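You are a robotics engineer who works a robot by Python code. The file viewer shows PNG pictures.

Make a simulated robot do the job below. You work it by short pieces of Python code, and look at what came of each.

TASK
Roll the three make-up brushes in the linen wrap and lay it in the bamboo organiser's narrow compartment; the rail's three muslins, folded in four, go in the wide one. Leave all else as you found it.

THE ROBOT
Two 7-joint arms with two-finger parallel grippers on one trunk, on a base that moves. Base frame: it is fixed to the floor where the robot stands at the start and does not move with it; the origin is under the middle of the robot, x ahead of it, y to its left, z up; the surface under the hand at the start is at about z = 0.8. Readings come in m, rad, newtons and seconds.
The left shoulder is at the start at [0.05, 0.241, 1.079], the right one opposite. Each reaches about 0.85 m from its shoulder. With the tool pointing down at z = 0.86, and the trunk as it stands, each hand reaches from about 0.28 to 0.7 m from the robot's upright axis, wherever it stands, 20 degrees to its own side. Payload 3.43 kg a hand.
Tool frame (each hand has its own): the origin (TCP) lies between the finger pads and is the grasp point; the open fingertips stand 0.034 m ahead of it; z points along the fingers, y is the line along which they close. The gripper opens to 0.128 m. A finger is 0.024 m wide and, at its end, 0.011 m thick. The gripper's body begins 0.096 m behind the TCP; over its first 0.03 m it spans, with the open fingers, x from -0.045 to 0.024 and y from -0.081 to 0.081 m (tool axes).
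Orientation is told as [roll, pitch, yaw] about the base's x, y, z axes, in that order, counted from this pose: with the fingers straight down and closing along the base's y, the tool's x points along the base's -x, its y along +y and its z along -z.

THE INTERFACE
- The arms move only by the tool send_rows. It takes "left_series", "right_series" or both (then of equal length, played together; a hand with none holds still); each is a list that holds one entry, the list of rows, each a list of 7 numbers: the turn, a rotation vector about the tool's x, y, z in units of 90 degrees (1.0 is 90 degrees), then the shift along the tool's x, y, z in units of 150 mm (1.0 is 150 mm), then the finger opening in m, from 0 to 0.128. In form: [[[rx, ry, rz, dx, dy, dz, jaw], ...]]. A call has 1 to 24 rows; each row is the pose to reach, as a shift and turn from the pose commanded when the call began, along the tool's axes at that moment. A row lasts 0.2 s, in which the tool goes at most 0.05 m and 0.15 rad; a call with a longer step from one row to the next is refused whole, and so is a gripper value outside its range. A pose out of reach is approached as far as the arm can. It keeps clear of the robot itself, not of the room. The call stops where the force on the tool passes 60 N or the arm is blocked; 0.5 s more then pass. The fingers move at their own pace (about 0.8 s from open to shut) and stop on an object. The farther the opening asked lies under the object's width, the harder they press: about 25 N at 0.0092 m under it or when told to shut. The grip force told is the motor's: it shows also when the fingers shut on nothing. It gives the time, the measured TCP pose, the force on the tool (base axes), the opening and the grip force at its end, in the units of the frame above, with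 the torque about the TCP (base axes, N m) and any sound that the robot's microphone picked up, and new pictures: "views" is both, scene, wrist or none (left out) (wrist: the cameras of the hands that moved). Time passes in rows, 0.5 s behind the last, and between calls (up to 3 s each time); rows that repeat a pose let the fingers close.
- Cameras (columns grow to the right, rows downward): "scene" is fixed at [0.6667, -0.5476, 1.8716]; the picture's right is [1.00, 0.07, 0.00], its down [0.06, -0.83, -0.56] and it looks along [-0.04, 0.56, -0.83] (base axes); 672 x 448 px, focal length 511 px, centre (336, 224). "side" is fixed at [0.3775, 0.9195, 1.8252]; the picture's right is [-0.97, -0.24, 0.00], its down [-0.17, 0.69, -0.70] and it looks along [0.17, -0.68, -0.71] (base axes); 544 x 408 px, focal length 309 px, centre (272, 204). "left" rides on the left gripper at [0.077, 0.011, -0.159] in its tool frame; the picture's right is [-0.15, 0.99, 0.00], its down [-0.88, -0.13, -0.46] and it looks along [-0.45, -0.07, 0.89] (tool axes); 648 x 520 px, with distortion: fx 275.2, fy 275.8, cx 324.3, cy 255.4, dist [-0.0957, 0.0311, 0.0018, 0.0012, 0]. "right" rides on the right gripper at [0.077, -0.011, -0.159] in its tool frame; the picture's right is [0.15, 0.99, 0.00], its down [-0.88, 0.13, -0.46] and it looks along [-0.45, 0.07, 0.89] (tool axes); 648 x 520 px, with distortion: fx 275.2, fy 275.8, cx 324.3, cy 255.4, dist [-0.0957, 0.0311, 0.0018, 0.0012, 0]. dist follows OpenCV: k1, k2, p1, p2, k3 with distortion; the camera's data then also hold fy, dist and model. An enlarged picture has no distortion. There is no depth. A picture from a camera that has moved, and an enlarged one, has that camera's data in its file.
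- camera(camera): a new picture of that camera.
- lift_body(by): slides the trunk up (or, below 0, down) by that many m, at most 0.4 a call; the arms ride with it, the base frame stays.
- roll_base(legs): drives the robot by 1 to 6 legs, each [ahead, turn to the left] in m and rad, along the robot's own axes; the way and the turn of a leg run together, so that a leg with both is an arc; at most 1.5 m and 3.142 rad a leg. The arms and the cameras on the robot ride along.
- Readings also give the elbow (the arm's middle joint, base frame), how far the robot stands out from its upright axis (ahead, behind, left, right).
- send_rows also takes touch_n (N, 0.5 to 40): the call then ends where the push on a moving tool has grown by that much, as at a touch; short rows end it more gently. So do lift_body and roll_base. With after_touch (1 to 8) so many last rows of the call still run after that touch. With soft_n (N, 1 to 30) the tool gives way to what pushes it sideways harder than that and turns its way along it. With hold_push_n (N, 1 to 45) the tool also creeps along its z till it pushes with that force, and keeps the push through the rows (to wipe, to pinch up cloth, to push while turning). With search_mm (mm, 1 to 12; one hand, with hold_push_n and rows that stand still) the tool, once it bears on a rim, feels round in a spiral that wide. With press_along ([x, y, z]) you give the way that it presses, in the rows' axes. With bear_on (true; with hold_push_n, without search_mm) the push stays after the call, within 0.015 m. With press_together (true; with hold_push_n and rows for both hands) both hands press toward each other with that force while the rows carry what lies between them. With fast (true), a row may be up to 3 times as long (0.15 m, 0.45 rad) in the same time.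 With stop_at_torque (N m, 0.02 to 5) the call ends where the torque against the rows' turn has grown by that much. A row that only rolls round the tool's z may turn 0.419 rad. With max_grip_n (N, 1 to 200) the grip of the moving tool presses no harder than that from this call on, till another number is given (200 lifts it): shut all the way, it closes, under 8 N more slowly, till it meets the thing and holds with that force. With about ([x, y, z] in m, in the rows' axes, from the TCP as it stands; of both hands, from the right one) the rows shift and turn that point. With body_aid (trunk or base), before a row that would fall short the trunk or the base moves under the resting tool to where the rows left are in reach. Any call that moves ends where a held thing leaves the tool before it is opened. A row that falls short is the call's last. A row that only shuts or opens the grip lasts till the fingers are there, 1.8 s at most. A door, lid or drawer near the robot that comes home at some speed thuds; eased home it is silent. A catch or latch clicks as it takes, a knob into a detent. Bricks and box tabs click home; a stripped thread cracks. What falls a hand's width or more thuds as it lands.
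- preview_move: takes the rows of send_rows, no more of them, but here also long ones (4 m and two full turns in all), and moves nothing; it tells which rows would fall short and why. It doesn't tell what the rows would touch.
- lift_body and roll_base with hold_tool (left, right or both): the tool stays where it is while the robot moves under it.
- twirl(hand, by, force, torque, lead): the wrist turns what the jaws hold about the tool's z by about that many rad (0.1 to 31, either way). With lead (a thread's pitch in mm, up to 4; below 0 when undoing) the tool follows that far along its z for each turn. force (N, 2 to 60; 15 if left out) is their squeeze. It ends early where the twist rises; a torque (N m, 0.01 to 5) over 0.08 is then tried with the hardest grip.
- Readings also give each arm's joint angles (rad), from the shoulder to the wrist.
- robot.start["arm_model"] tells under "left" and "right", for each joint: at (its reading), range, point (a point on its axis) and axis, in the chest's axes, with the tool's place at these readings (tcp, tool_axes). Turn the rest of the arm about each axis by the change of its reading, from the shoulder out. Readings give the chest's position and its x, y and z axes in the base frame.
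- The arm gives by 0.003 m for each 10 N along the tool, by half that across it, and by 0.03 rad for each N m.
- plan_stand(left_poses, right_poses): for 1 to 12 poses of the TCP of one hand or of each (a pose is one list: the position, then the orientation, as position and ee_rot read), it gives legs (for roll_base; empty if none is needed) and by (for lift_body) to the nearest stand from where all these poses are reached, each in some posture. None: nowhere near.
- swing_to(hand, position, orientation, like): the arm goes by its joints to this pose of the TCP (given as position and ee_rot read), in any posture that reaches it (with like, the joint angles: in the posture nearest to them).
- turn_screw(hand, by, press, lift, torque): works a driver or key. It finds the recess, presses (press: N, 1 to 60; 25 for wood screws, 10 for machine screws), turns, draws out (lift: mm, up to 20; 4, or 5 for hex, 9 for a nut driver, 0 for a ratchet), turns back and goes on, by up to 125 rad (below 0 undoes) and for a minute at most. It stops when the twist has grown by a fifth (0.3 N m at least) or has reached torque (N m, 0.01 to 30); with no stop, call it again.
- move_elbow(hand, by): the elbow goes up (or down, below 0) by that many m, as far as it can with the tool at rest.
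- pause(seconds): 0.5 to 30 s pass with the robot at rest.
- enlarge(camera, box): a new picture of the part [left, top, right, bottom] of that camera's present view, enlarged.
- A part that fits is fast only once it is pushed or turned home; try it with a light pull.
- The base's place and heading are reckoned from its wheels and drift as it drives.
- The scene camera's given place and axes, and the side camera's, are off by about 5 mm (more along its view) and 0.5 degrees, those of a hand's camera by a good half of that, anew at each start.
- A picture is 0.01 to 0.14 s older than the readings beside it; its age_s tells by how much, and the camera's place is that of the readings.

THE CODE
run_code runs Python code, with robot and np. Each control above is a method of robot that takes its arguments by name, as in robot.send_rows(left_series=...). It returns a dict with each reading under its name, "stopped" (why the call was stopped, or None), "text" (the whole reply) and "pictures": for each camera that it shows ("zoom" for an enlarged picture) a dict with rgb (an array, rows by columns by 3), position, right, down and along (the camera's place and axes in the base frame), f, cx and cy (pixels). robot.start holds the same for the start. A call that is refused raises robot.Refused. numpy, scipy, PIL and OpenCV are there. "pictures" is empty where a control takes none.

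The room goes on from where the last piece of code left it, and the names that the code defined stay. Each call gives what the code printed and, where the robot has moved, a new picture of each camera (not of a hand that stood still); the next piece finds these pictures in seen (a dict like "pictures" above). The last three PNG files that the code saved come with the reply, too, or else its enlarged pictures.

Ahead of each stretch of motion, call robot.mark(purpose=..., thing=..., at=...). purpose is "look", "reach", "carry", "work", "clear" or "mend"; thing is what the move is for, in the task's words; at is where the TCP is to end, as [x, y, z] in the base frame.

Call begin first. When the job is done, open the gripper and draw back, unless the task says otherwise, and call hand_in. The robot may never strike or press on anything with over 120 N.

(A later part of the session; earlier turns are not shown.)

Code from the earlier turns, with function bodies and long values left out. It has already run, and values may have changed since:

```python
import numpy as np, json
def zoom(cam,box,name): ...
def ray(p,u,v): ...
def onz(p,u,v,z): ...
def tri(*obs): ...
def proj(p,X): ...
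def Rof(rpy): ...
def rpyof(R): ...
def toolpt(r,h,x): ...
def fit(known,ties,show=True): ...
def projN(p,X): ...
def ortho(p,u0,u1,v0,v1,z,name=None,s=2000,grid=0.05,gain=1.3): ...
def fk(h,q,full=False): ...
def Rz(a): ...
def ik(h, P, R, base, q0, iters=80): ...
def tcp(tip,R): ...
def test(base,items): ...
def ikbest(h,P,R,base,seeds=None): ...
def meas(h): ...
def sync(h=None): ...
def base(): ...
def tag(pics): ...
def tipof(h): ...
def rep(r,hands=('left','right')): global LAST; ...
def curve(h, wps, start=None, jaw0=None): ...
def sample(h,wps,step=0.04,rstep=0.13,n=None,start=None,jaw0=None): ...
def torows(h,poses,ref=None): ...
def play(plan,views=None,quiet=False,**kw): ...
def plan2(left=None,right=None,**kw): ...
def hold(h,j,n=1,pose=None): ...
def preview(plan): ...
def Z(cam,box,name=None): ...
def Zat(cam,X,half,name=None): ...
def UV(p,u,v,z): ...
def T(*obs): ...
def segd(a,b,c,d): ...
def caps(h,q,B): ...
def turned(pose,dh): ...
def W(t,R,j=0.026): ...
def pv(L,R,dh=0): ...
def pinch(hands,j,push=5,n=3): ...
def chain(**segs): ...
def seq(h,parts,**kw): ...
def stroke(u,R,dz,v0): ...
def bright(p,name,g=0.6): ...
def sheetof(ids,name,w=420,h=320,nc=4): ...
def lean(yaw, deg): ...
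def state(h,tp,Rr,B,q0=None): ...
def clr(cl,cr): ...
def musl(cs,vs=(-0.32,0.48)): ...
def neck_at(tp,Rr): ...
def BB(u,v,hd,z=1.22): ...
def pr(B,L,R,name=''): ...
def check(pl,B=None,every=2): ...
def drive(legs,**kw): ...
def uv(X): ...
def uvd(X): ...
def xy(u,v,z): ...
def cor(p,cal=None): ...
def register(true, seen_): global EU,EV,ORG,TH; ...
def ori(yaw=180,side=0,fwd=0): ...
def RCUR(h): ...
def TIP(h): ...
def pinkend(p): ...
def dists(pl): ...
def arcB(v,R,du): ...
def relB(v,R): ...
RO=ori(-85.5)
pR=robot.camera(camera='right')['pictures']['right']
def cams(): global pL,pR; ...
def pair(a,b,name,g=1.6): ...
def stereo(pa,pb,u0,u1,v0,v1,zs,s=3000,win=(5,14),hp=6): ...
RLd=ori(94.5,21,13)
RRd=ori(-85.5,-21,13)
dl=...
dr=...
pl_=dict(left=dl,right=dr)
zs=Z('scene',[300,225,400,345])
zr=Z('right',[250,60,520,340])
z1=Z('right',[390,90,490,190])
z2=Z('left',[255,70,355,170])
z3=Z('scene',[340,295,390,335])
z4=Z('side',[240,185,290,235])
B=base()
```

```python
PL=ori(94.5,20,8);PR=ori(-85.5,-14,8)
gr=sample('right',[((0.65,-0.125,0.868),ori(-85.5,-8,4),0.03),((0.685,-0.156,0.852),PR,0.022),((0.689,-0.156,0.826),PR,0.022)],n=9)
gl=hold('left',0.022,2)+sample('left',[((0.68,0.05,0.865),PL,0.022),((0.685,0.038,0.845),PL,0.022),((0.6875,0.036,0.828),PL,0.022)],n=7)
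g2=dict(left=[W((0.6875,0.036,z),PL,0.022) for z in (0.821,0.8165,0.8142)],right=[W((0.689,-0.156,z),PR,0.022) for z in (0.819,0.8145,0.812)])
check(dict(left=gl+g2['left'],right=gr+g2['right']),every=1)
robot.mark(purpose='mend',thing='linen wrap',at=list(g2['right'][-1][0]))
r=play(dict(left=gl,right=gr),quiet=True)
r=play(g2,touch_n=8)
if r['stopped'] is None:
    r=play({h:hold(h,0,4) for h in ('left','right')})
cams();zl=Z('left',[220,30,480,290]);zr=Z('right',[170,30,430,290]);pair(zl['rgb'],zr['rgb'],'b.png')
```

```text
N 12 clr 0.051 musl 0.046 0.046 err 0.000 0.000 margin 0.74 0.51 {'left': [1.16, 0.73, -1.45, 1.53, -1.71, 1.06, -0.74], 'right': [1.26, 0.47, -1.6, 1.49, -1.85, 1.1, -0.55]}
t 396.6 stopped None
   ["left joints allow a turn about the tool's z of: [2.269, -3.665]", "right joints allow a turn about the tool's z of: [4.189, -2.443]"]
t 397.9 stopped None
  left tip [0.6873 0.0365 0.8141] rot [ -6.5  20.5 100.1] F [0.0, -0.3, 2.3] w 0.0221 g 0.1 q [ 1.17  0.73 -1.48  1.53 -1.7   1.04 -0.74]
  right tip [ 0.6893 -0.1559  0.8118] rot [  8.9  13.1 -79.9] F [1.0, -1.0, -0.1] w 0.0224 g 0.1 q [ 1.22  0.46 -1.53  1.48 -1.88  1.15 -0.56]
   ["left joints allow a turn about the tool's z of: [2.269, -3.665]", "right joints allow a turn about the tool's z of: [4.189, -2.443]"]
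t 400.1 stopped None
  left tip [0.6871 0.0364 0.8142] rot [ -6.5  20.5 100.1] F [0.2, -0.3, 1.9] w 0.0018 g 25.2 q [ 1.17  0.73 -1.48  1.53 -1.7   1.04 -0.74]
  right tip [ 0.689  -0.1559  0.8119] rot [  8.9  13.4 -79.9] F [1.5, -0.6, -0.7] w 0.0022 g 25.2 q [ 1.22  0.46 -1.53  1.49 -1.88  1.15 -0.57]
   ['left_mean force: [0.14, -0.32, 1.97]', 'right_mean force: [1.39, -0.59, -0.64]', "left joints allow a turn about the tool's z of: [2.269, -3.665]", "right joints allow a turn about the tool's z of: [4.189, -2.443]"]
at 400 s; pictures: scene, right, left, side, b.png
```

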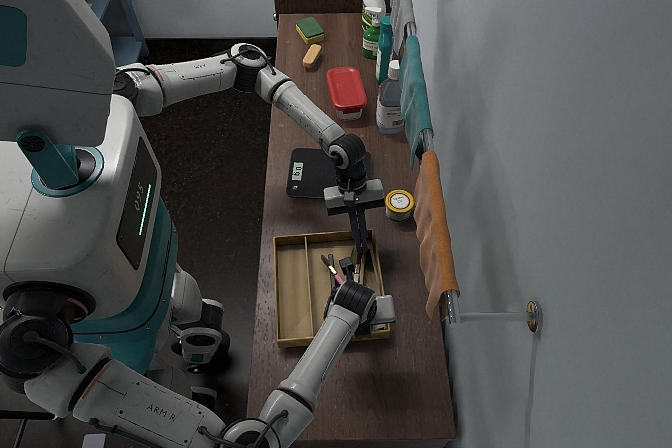

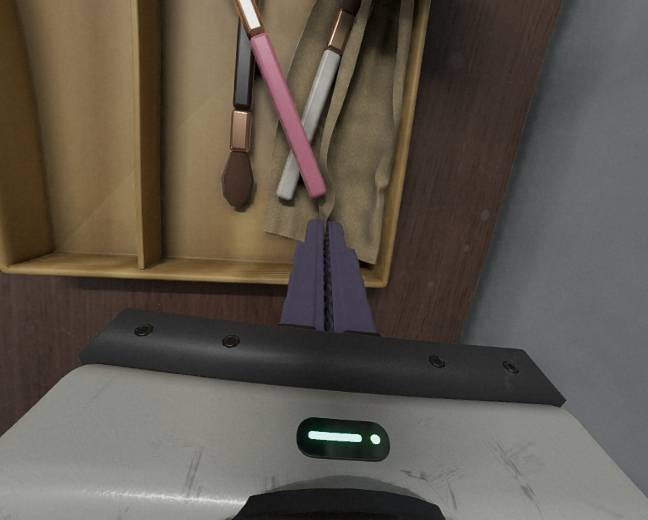

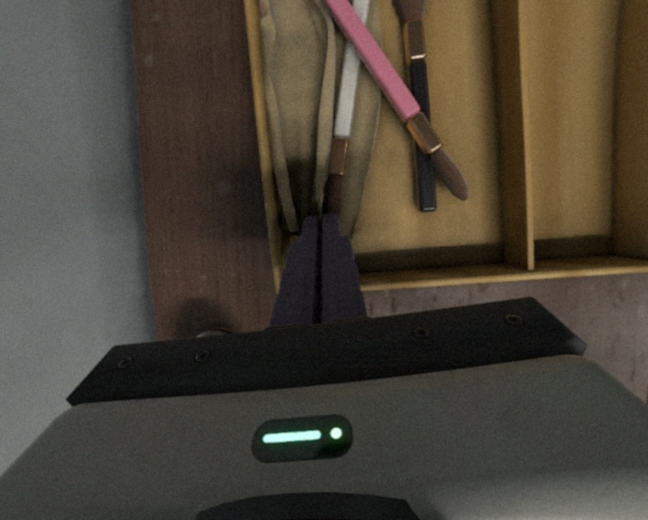

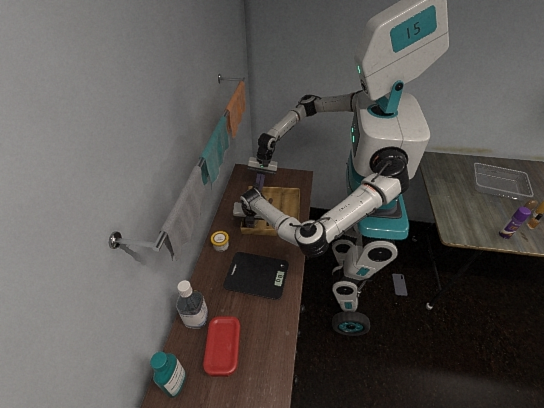

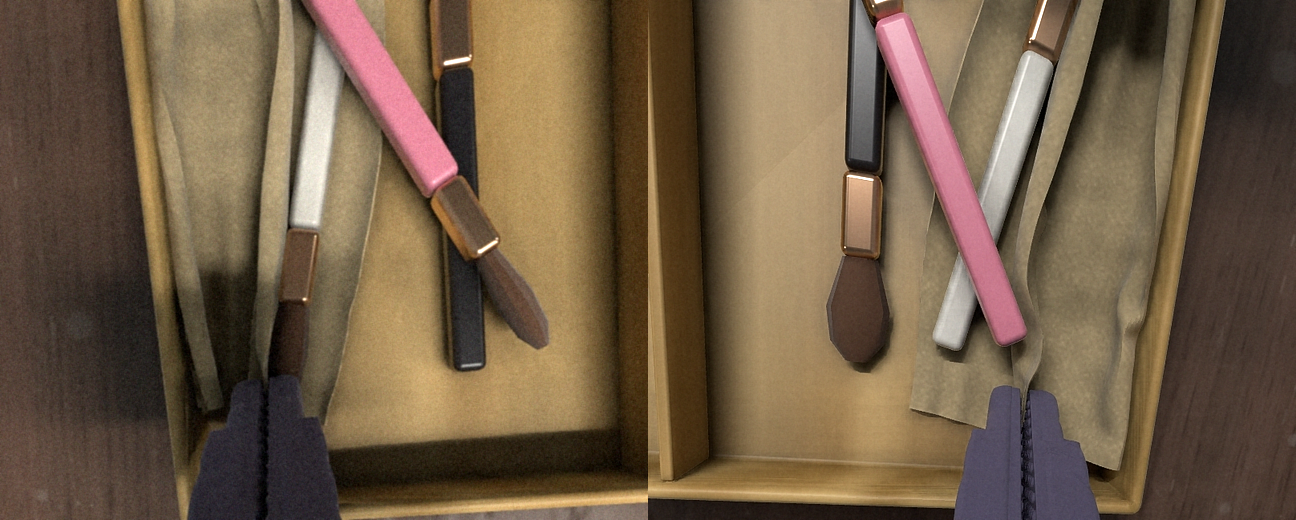

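```python
OH=np.radians(4.5);OC=np.array([0.5243,-0.0715])
def og(a,b,z): # organiser coords: a = depth (as u at the middle), b = along, from the middle
    return (OC[0]+(a-OC[0])*np.cos(OH)-b*np.sin(OH),OC[1]+(a-OC[0])*np.sin(OH)+b*np.cos(OH),z)
def two(wps,bl,br,sl,sr,n,j=None,start=None):
    L=[(og(a,bl,z),ori(94.5,sl,f),jj) for a,z,f,jj in wps];R=[(og(a,br,z),ori(-85.5,-sr,f),jj) for a,z,f,jj in wps]
    st=start or {}
    return dict(left=sample('left',L,n=n,start=st.get('left',[None])[-1][:2] if start else None,jaw0=st['left'][-1][2] if start else None),right=sample('right',R,n=n,start=st['right'][-1][:2] if start else None,jaw0=st['right'][-1][2] if start else None))
def cat(*ps): return {h:sum([p[h] for p in ps],[]) for h in ps[0]}
def oa(p): d=np.array(p[:2])-OC;return round(OC[0]+d[0]*np.cos(OH)+d[1]*np.sin(OH),4),round(-d[0]*np.sin(OH)+d[1]*np.cos(OH),4),round(p[2],4)
print(oa(TIP('left')),oa(TIP('right')))
pl_=two([(0.70,0.85,14,0),(0.70,0.93,24,0),(0.685,0.99,26,0),(0.62,1.025,14,0),(0.50,1.022,-4,0)],0.0955,-0.0955,18,14,20)
check(pl_,every=1);print(dists(pl_))
robot.mark(purpose='mend',thing='linen wrap',at=list(pl_['right'][-1][0]))
r=play(pl_)
zs=Z('scene',[230,170,410,360],'zs.png');zz=Z('side',[230,150,330,250],'zz.png')
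```

```text
(np.float64(0.6954), np.float64(0.0944), np.float64(0.8142)) (np.float64(0.6819), np.float64(-0.0972), np.float64(0.812))
N 20 clr 0.086 musl 0.046 0.028 err 0.000 0.000 margin 0.30 0.40 {'left': [1.72, 0.99, -1.52, 2.21, -1.22, 1.39, -0.3], 'right': [1.79, 0.68, -1.59, 2.11, -1.26, 1.35, -0.21]}
[0.192, 0.191, 0.191, 0.191, 0.191, 0.191, 0.191, 0.191, 0.191, 0.191, 0.191, 0.191, 0.191, 0.191, 0.191, 0.191, 0.191, 0.191, 0.191, 0.191]
t 404.6 stopped None
  left tip [0.4917 0.022  1.0219] rot [  5.5  17.4 100.3] F [0.4, -0.6, 2.2] w 0.0019 g 24.7 q [ 1.48  0.96 -1.26  2.22 -1.3   1.52 -0.26]
  right tip [ 0.5072 -0.1689  1.0225] rot [ -3.1  14.2 -79.8] F [0.7, 0.3, -1.3] w 0.0022 g 25.1 q [ 1.51  0.65 -1.28  2.11 -1.39  1.57 -0.16]
   ["left joints allow a turn about the tool's z of: [2.793, -3.316]", "right joints allow a turn about the tool's z of: [3.142, -2.793]"]
at 406 s; pictures: scene, right, left, side, zs.png, zz.png
```

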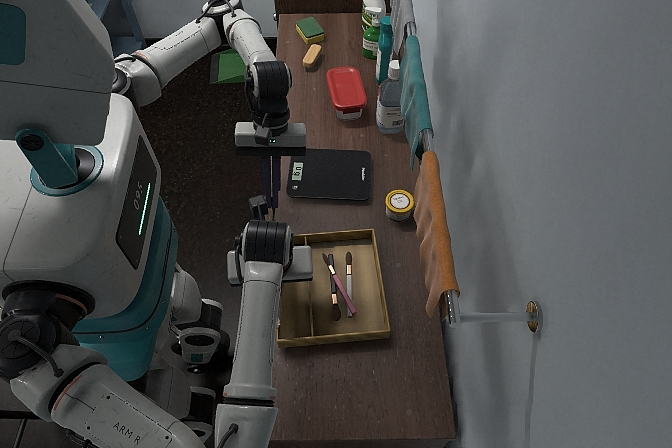

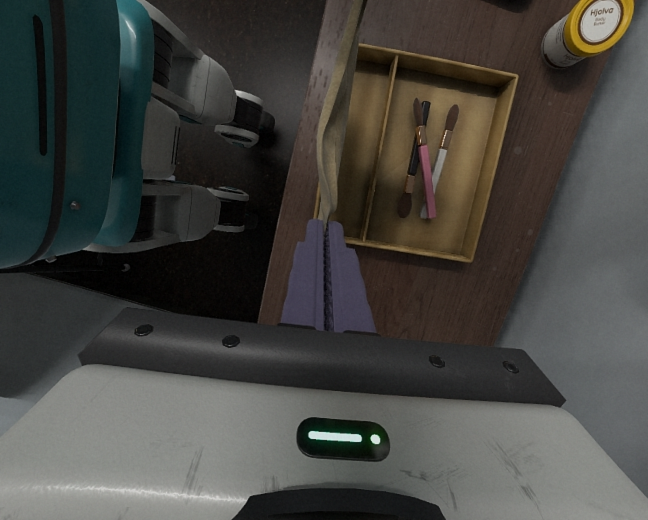

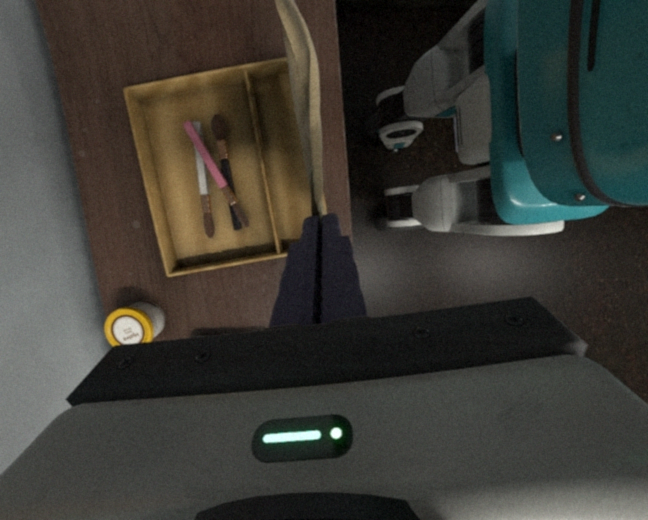

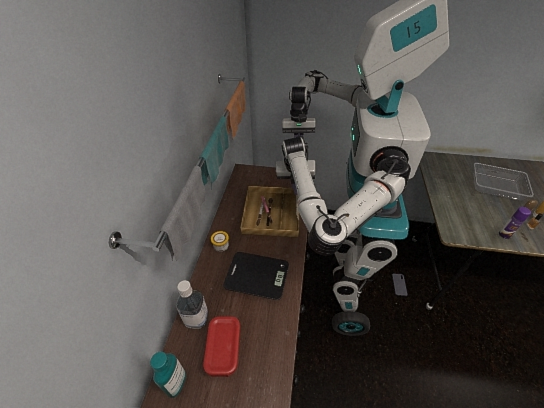

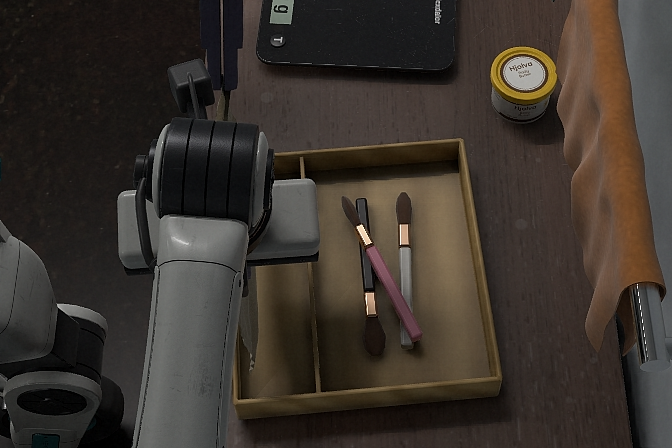

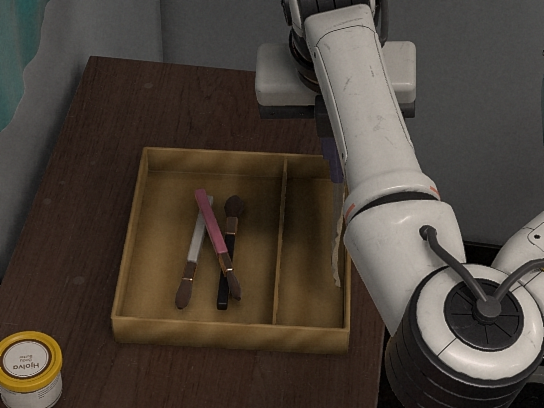

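```python
def onv(p,px,py,v):
    a=UV(p,px,py,0.8);b=UV(p,px,py,1.0);t=(v-a[1])/(b[1]-a[1]);return (a+t*(b-a)).round(4)
def onu(p,px,py,u):
    a=UV(p,px,py,0.8);b=UV(p,px,py,1.0);t=(u-a[0])/(b[0]-a[0]);return (a+t*(b-a)).round(4)
z1=Z('side',[280,185,305,230]);z2=Z('scene',[275,290,305,335]);pair(z1['rgb'],z2['rgb'],'a.png',1.8)
print(onv(zz,340,288,0.027),onv(zs,252,372,-0.175))
ortho(zs,0.56,0.70,-0.17,0.05,0.812,'b.png',s=4000,grid=0.02,gain=1.6);
```

```text
[0.4874 0.027  0.8673] [ 0.5092 -0.175   0.8398]
at 406 s; pictures: a.png, b.png
```

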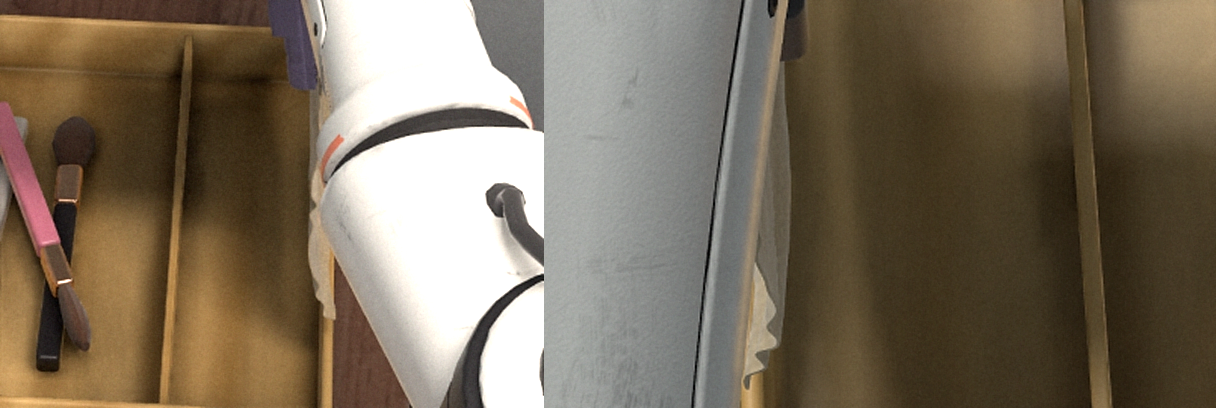

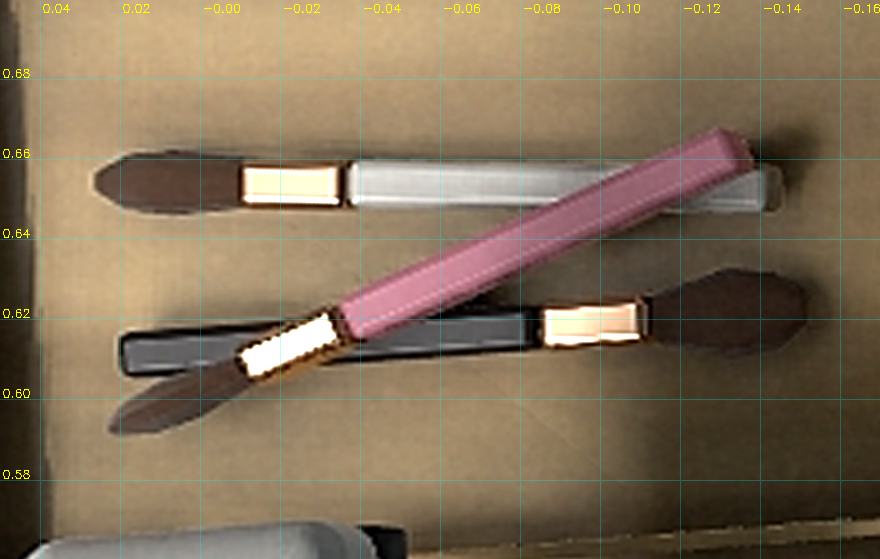

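```python
p1=two([(0.468,1.018,-10,0),(0.463,0.99,-12,0),(0.474,0.974,-10,0)],0.0955,-0.0955,18,14,6)
p2=two([(0.50,0.968,-8,0),(0.525,0.942,-4,0),(0.542,0.90,0,0),(0.552,0.872,0,0),(0.570,0.853,0,0),(0.583,0.838,0,0),(0.585,0.826,0,0)],0.0955,-0.0955,16,14,13,start=p1)
pl_=cat(p1,p2);check(pl_,every=1)
robot.mark(purpose='mend',thing='linen wrap',at=list(pl_['right'][-1][0]))
r=play(pl_)
cams();zl=Z('left',[270,20,530,290]);zr=Z('right',[130,20,390,290]);pair(zl['rgb'],zr['rgb'],'b.png')
zs=Z('scene',[250,220,410,360],'zs.png');zz=Z('side',[250,180,320,245],'zz.png')
```

```text
N 19 clr 0.087 musl 0.120 0.106 err 0.000 0.000 margin 0.27 0.37 {'left': [1.17, 0.83, -1.51, 1.87, -1.75, 1.19, -0.51], 'right': [1.26, 0.58, -1.61, 1.78, -1.79, 1.19, -0.42]}
t 410.4 stopped None
  left tip [0.5766 0.0288 0.8254] rot [  1.3  15.9 100. ] F [1.3, 0.3, 1.2] w 0.0019 g 25.0 q [ 1.18  0.84 -1.52  1.88 -1.74  1.18 -0.5 ]
  right tip [ 0.5927 -0.1617  0.826 ] rot [  1.3  14.  -80. ] F [0.1, -0.9, 0.2] w 0.0022 g 25.0 q [ 1.2   0.58 -1.53  1.78 -1.83  1.25 -0.42]
   ["left joints allow a turn about the tool's z of: [2.443, -3.491]", "right joints allow a turn about the tool's z of: [3.491, -2.618]"]
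at 410 s; pictures: scene, right, left, side, b.png, zs.png, zz.png
```

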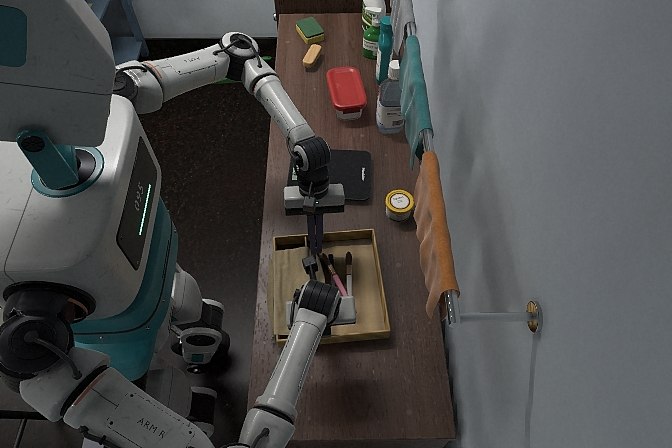

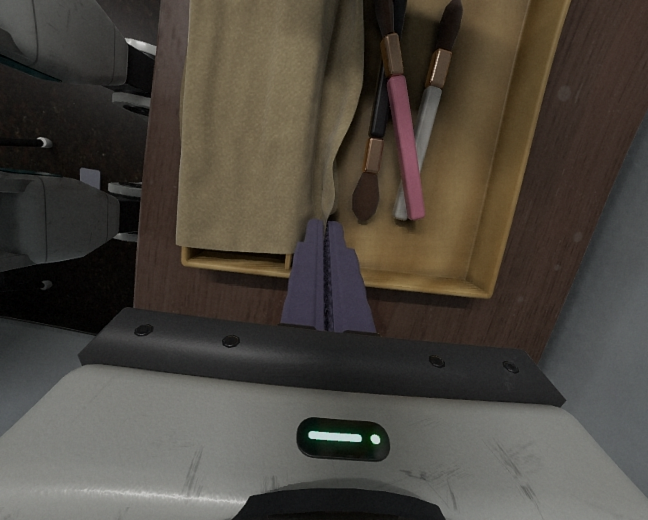

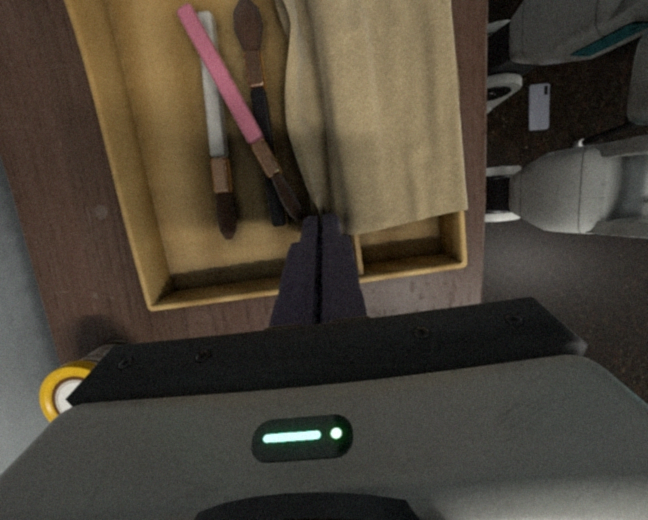

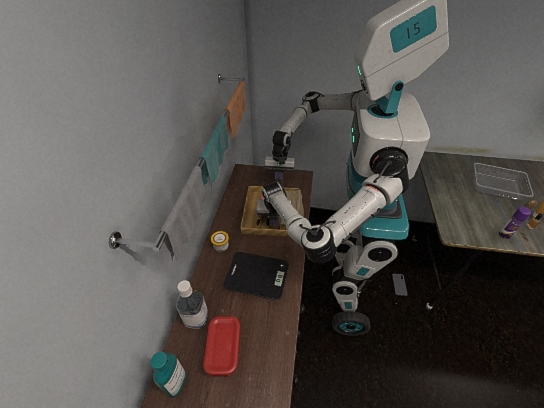

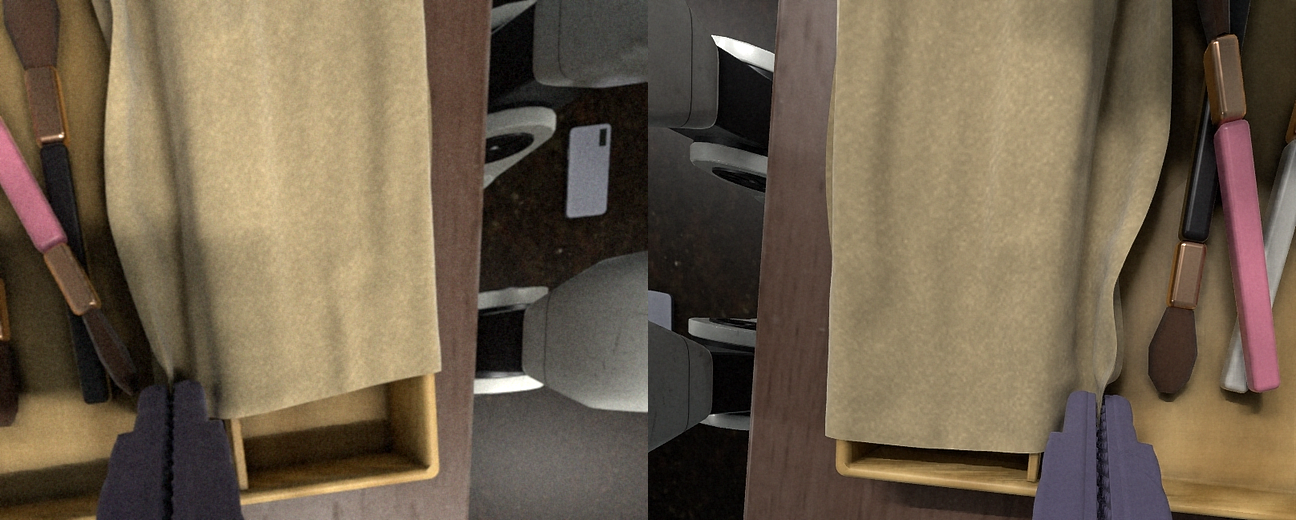

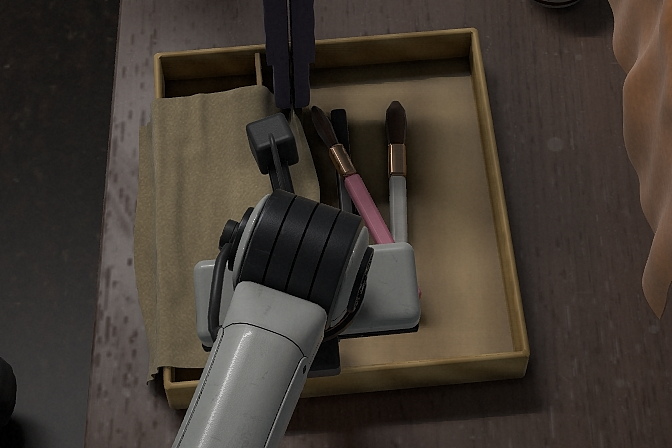

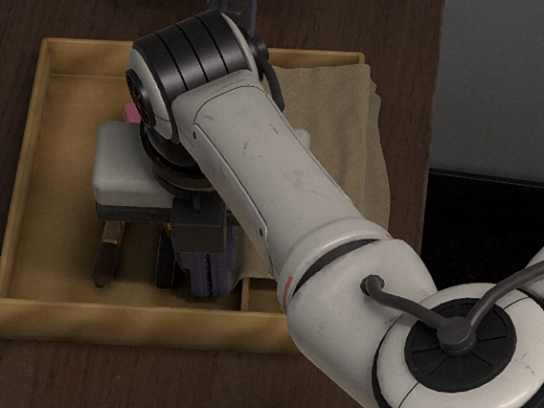

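```python
for px in ((137,160),(134,230),(143,300),(150,380),(156,98)): print('scene',px,oa(UV(zs,*px,0.802)),oa(UV(zs,*px,0.84)))
for px in ((388,170),(380,100),(389,220)): print('side',px,oa(UV(zz,*px,0.802)))
z1=Z('scene',[262,320,302,350]);z2=Z('side',[296,186,316,216]);pair(z1['rgb'],z2['rgb'],'a.png',2.0)
z3=Z('scene',[262,240,302,275]);bright(z3,'b.png',0.6)
```

```text
scene (137, 160) (np.float64(0.4649), np.float64(0.0635), np.float64(0.802)) (np.float64(0.4688), np.float64(0.0422), np.float64(0.84))
scene (134, 230) (np.float64(0.4616), np.float64(0.006), np.float64(0.802)) (np.float64(0.4656), np.float64(-0.0132), np.float64(0.84))
scene (143, 300) (np.float64(0.4668), np.float64(-0.0493), np.float64(0.802)) (np.float64(0.4706), np.float64(-0.0666), np.float64(0.84))
scene (150, 380) (np.float64(0.4702), np.float64(-0.109), np.float64(0.802)) (np.float64(0.4739), np.float64(-0.1241), np.float64(0.84))
scene (156, 98) (np.float64(0.4805), np.float64(0.1158), np.float64(0.802)) (np.float64(0.4838), np.float64(0.0927), np.float64(0.84))
side (388, 170) (np.float64(0.4628), np.float64(-0.0426), np.float64(0.802))
side (380, 100) (np.float64(0.469), np.float64(-0.1165), np.float64(0.802))
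side (389, 220) (np.float64(0.462), np.float64(0.0074), np.float64(0.802))
at 410 s; pictures: a.png, b.png
```

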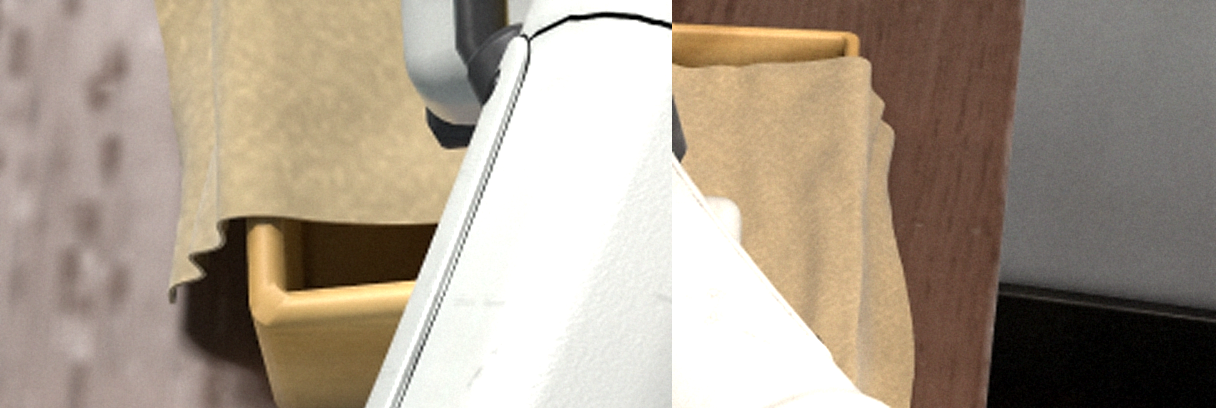

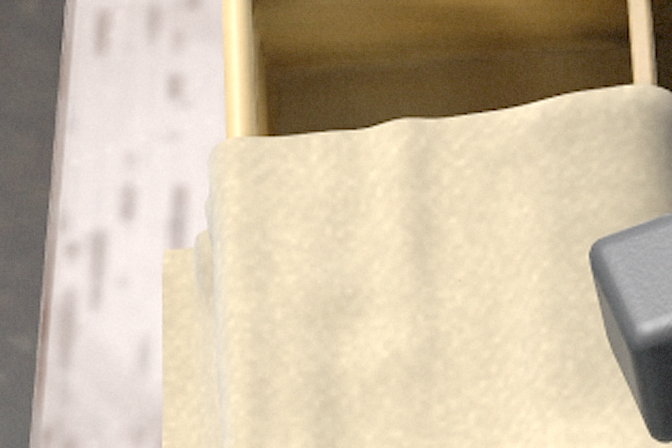

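```python
rl=[W(og(0.584,0.0955,0.825),ori(94.5,16,0),0.013)]*2;rr=[W(og(0.584,-0.0955,0.825),ori(-85.5,-14,0),0.013)]*2
rl+=sample('left',[(og(0.584,0.103,0.855),ori(94.5,16,0),0.013),(og(0.56,0.19,0.88),ori(94.5,14,0),0.022)],start=rl[-1][:2],jaw0=0.013,n=7)
rr+=sample('right',[(og(0.584,-0.10,0.852),ori(-85.5,-14,0),0.015),((0.615,-0.12,0.866),ori(-86.5,-7,0),0.04),((0.636,-0.073,0.848),ori(-88),0.052)],start=rr[-1][:2],jaw0=0.013,n=8)
pl_=dict(left=rl,right=rr);check(pl_,every=1)
robot.mark(purpose='reach',thing='make-up brushes',at=list(rr[-1][0]))
r=play(pl_)
cams()
ortho(pR,0.55,0.69,-0.17,0.05,0.814,'a.png',s=4500,grid=0.02,gain=1.6)
zs=Z('scene',[250,220,410,360],'zs.png')
```

```text
N 10 clr 0.077 musl 0.113 0.056 err 0.000 0.000 margin 0.46 0.46 {'left': [1.22, 1.15, -1.42, 2.05, -1.61, 1.3, -0.65], 'right': [1.45, 0.06, -1.74, 1.28, -1.63, 1.37, -0.34]}
t 412.9 stopped None
  left tip [0.5447 0.121  0.8799] rot [  1.3  13.9 100.2] F [0.1, 0.4, 1.0] w 0.0199 g 0.0 q [ 1.24  1.15 -1.45  2.05 -1.61  1.29 -0.64]
  right tip [ 0.6359 -0.0731  0.848 ] rot [  0.    0.1 -82.6] F [0.3, -0.4, -0.5] w 0.053 g 0.0 q [ 1.34  0.07 -1.57  1.28 -1.79  1.49 -0.36]
   ["left joints allow a turn about the tool's z of: [2.269, -3.665]", "right joints allow a turn about the tool's z of: [3.84, -2.618]"]
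at 413 s; pictures: scene, right, left, side, a.png, zs.png
```

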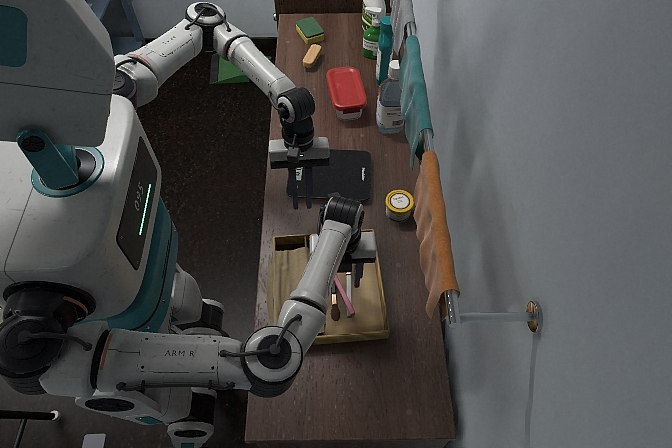

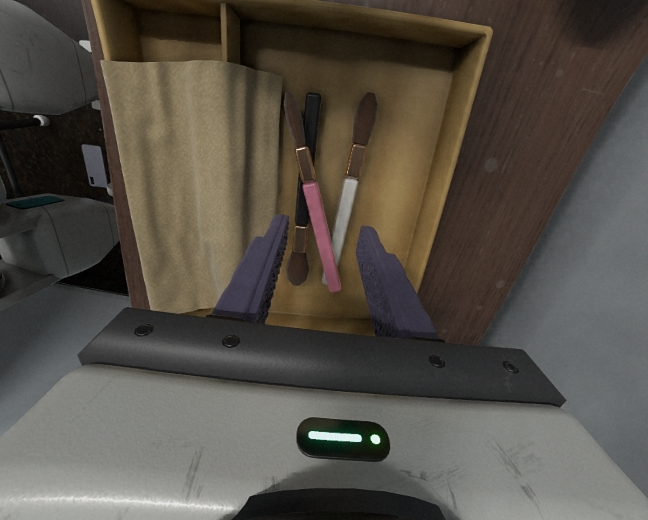

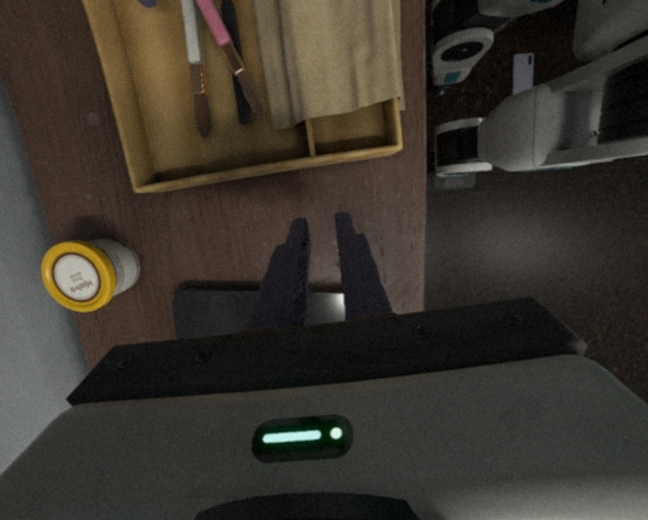

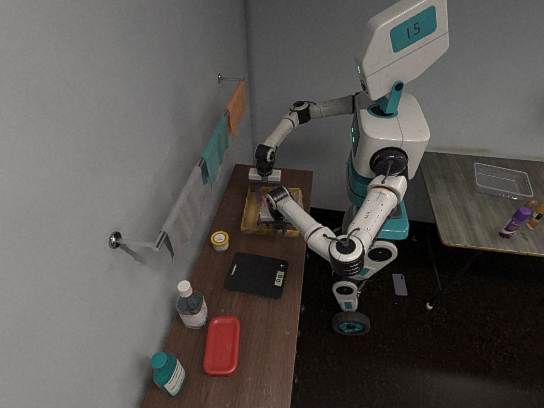

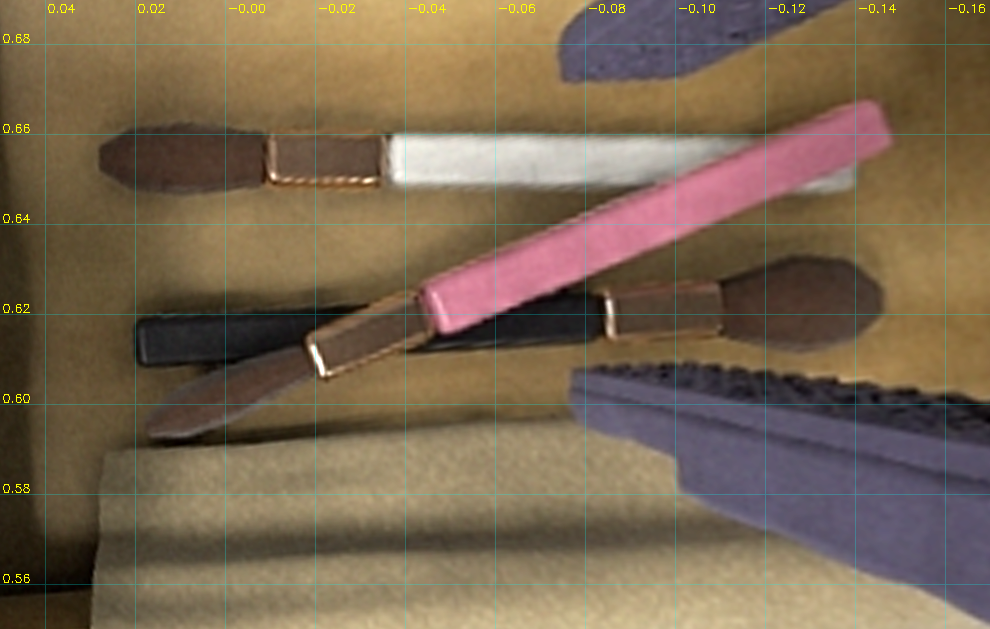

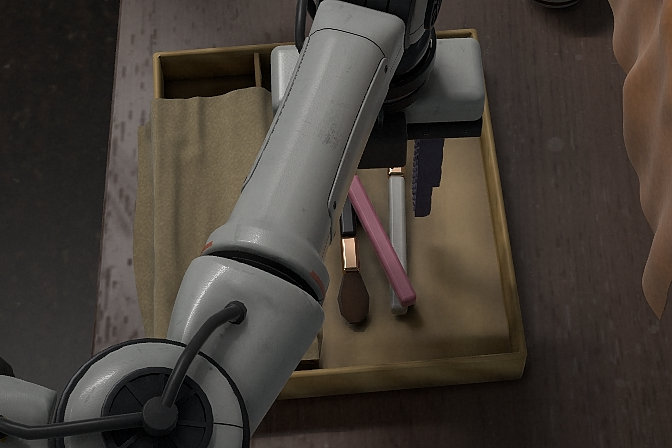

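```python
RS=ori(-88)
g=sample('right',[((0.6365,-0.066,0.83),RS,0.053),((0.6365,-0.066,0.8078),RS,0.053)],n=4)
robot.mark(purpose='reach',thing='make-up brushes',at=list(g[-1][0]))
r=play(dict(right=g+[(g[-1][0],RS,j) for j in (0.046,0.039,0.032,0.0,0.0,0.0)]),max_grip_n=9)
cams()
ortho(pR,0.57,0.69,-0.17,0.05,0.818,'a.png',s=4500,grid=0.02,gain=1.6)
zs=Z('scene',[300,240,390,335],'zs.png');zl=Z('left',[160,0,300,140],'zl.png')
```

```text
t 421.2 stopped None
  right tip [ 0.6358 -0.0653  0.8081] rot [ -0.1   0.1 -82.6] F [1.9, 0.8, 1.2] w 0.0271 g 7.2 q [ 1.28  0.03 -1.61  1.2  -1.83  1.42 -0.38]
   ['left_mean force: [0.05, 0.39, 0.99]', 'right_mean force: [1.8, 0.77, 0.5]', "right joints allow a turn about the tool's z of: [3.491, -2.618]"]
at 424 s; pictures: scene, right, side, a.png, zs.png, zl.png
```

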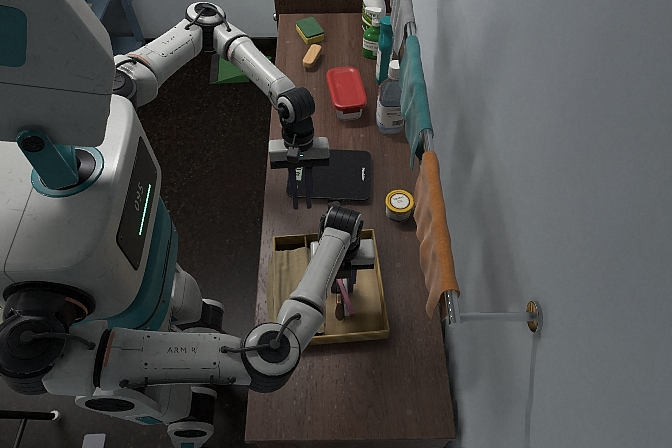

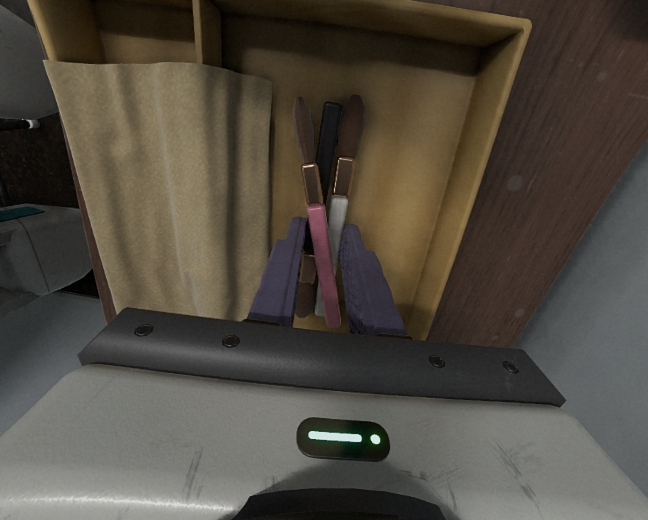

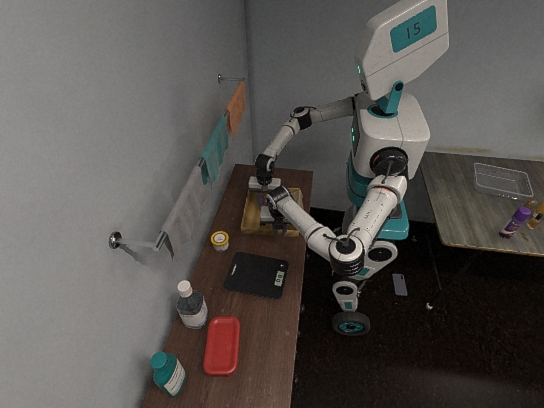

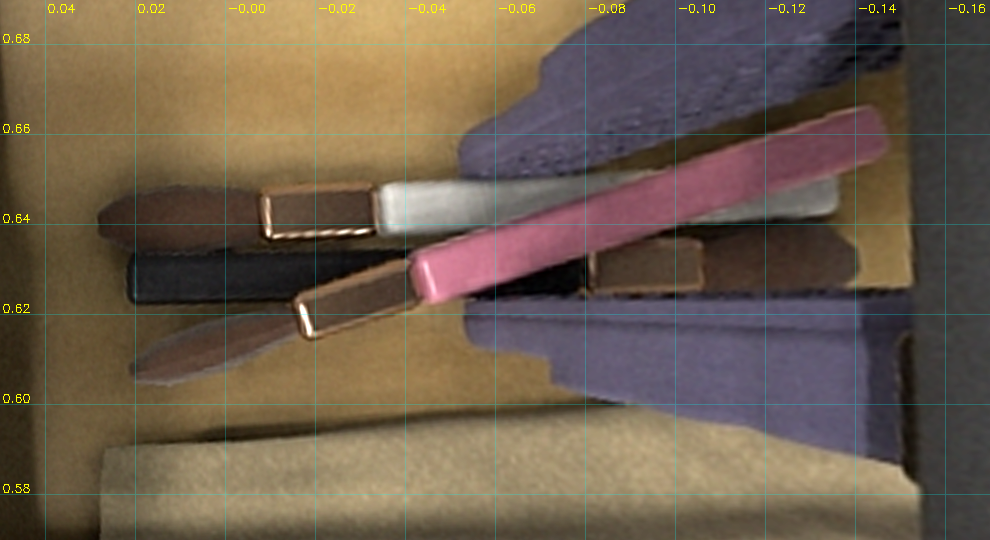

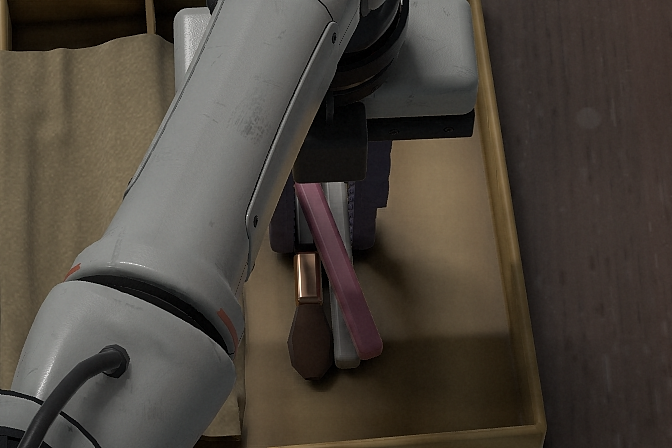

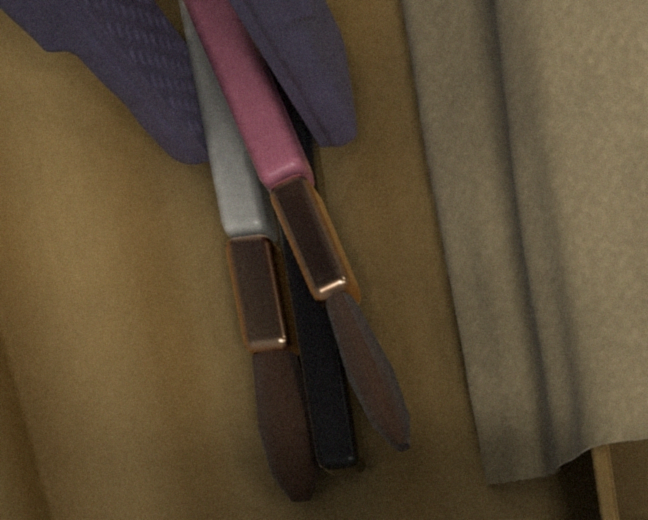

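```python
bb=-0.0125
c=sample('right',[((0.634,-0.066,0.842),RS,0),(og(0.59,bb,0.858),RO,0),(og(0.53,bb,0.856),RO,0),(og(0.5195,bb,0.84),RO,0)],n=9)
c+=sample('right',[(og(0.5205,bb,0.826),RO,0),(og(0.5243,bb,0.815),RO,0),(og(0.5243,bb,0.8098),RO,0)],start=c[-1][:2],jaw0=0,n=6)
check(dict(right=c),every=1)
robot.mark(purpose='carry',thing='make-up brushes',at=list(c[-1][0]))
r=play(dict(right=c))
cams()
ortho(pR,0.44,0.62,-0.2,0.06,0.822,'a.png',s=4000,grid=0.02,gain=1.6)
zs=Z('scene',[250,220,410,360],'zs.png');zl=Z('left',[240,0,440,160],'zl.png')
```

```text
N 15 clr 0.048 musl 0.139 0.060 err 0.000 0.000 margin 0.46 0.43 {'left': [1.22, 1.15, -1.42, 2.05, -1.61, 1.3, -0.65], 'right': [1.38, 0.15, -1.81, 1.7, -1.8, 1.33, -0.01]}
t 428.0 stopped None
  right tip [ 0.5252 -0.0837  0.8097] rot [ -0.2  -0.1 -80.2] F [0.7, -0.5, 0.1] w 0.027 g 7.4 q [ 1.25  0.16 -1.68  1.7  -1.9   1.46 -0.05]
   ["right joints allow a turn about the tool's z of: [3.491, -2.967]"]
at 429 s; pictures: scene, right, side, a.png, zs.png, zl.png
```

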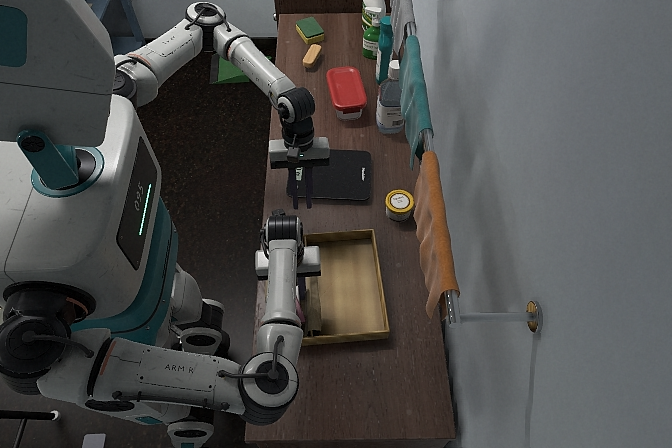

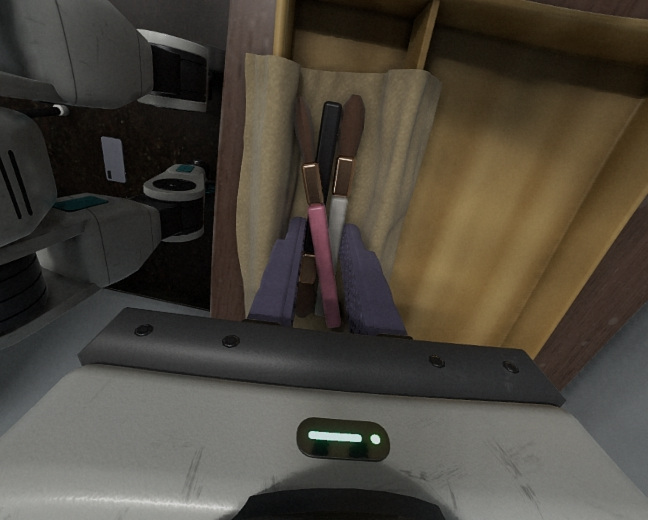

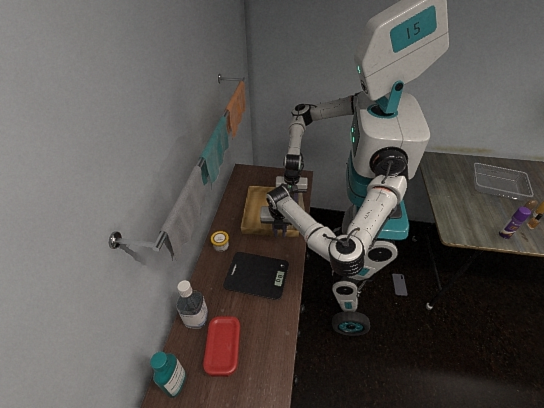

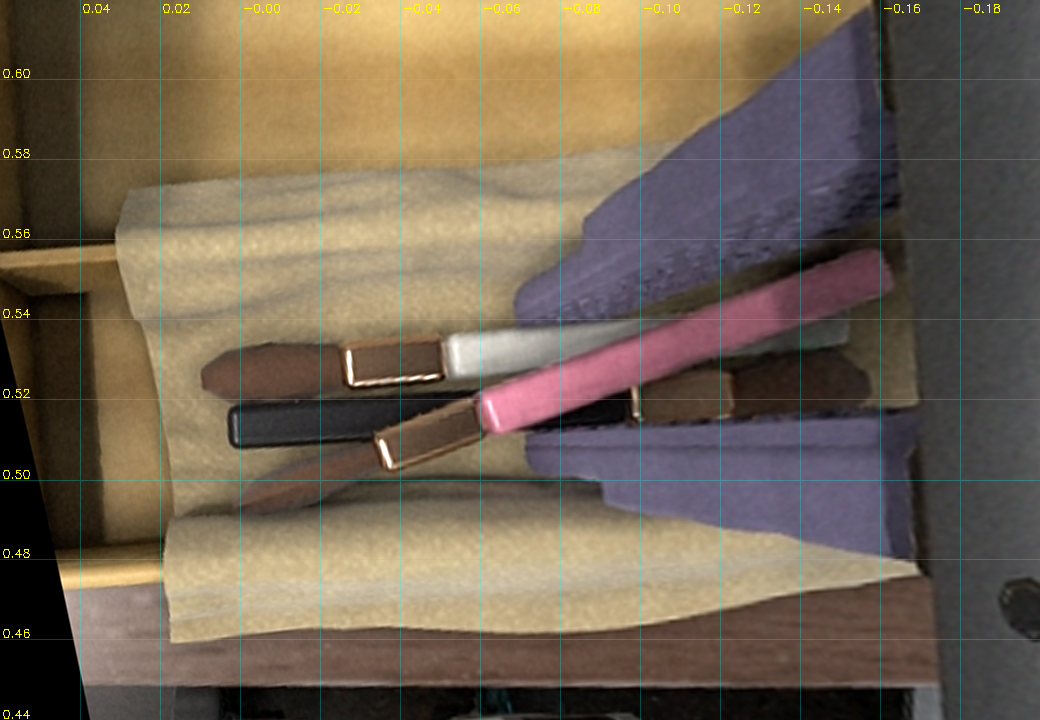

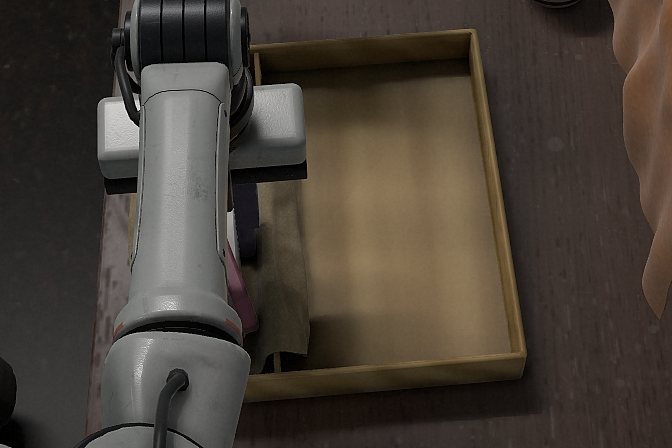

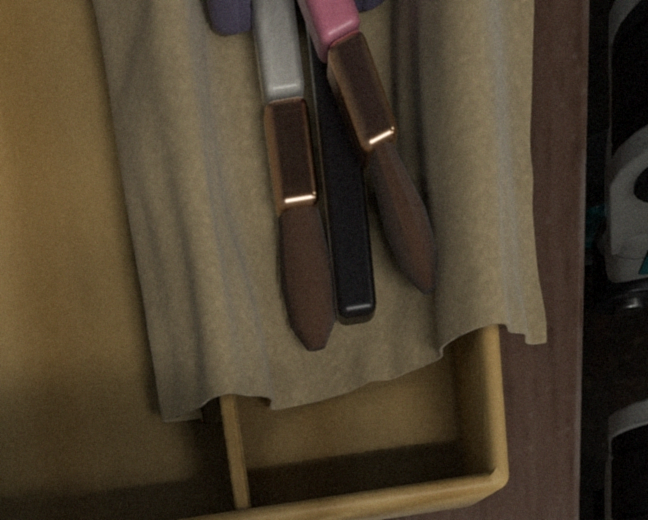

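```python
z1=Z('scene',[295,305,335,340]);bright(z1,'a.png',0.55)
print('B right edge',oa(UV(zs,285,352,0.837)),'floor',oa(UV(zs,255,372,0.81)),'pink end',oa(UV(zs,252,328,0.828)))
print('left edge floor',oa(UV(zl,340,392,0.807)),'white tip',oa(UV(zl,316,350,0.811)),'black end',oa(UV(zl,357,315,0.816)),'pink tip',oa(UV(zl,430,292,0.822)))
print('A left rim',oa(UV(zl,490,325,0.841)),'B left div',oa(UV(zl,225,396,0.837)))
```

```text
B right edge (np.float64(0.564), np.float64(-0.112), np.float64(0.837)) floor (np.float64(0.5424), np.float64(-0.1134), np.float64(0.81)) pink end (np.float64(0.5428), np.float64(-0.0889), np.float64(0.828))
left edge floor (np.float64(0.5259), np.float64(0.0978), np.float64(0.807)) white tip (np.float64(0.532), np.float64(0.0859), np.float64(0.811)) black end (np.float64(0.5191), np.float64(0.0797), np.float64(0.816)) pink tip (np.float64(0.4982), np.float64(0.0787), np.float64(0.822))
A left rim (np.float64(0.4868), np.float64(0.0952), np.float64(0.841)) B left div (np.float64(0.5608), np.float64(0.1011), np.float64(0.837))
at 429 s; pictures: a.png
```

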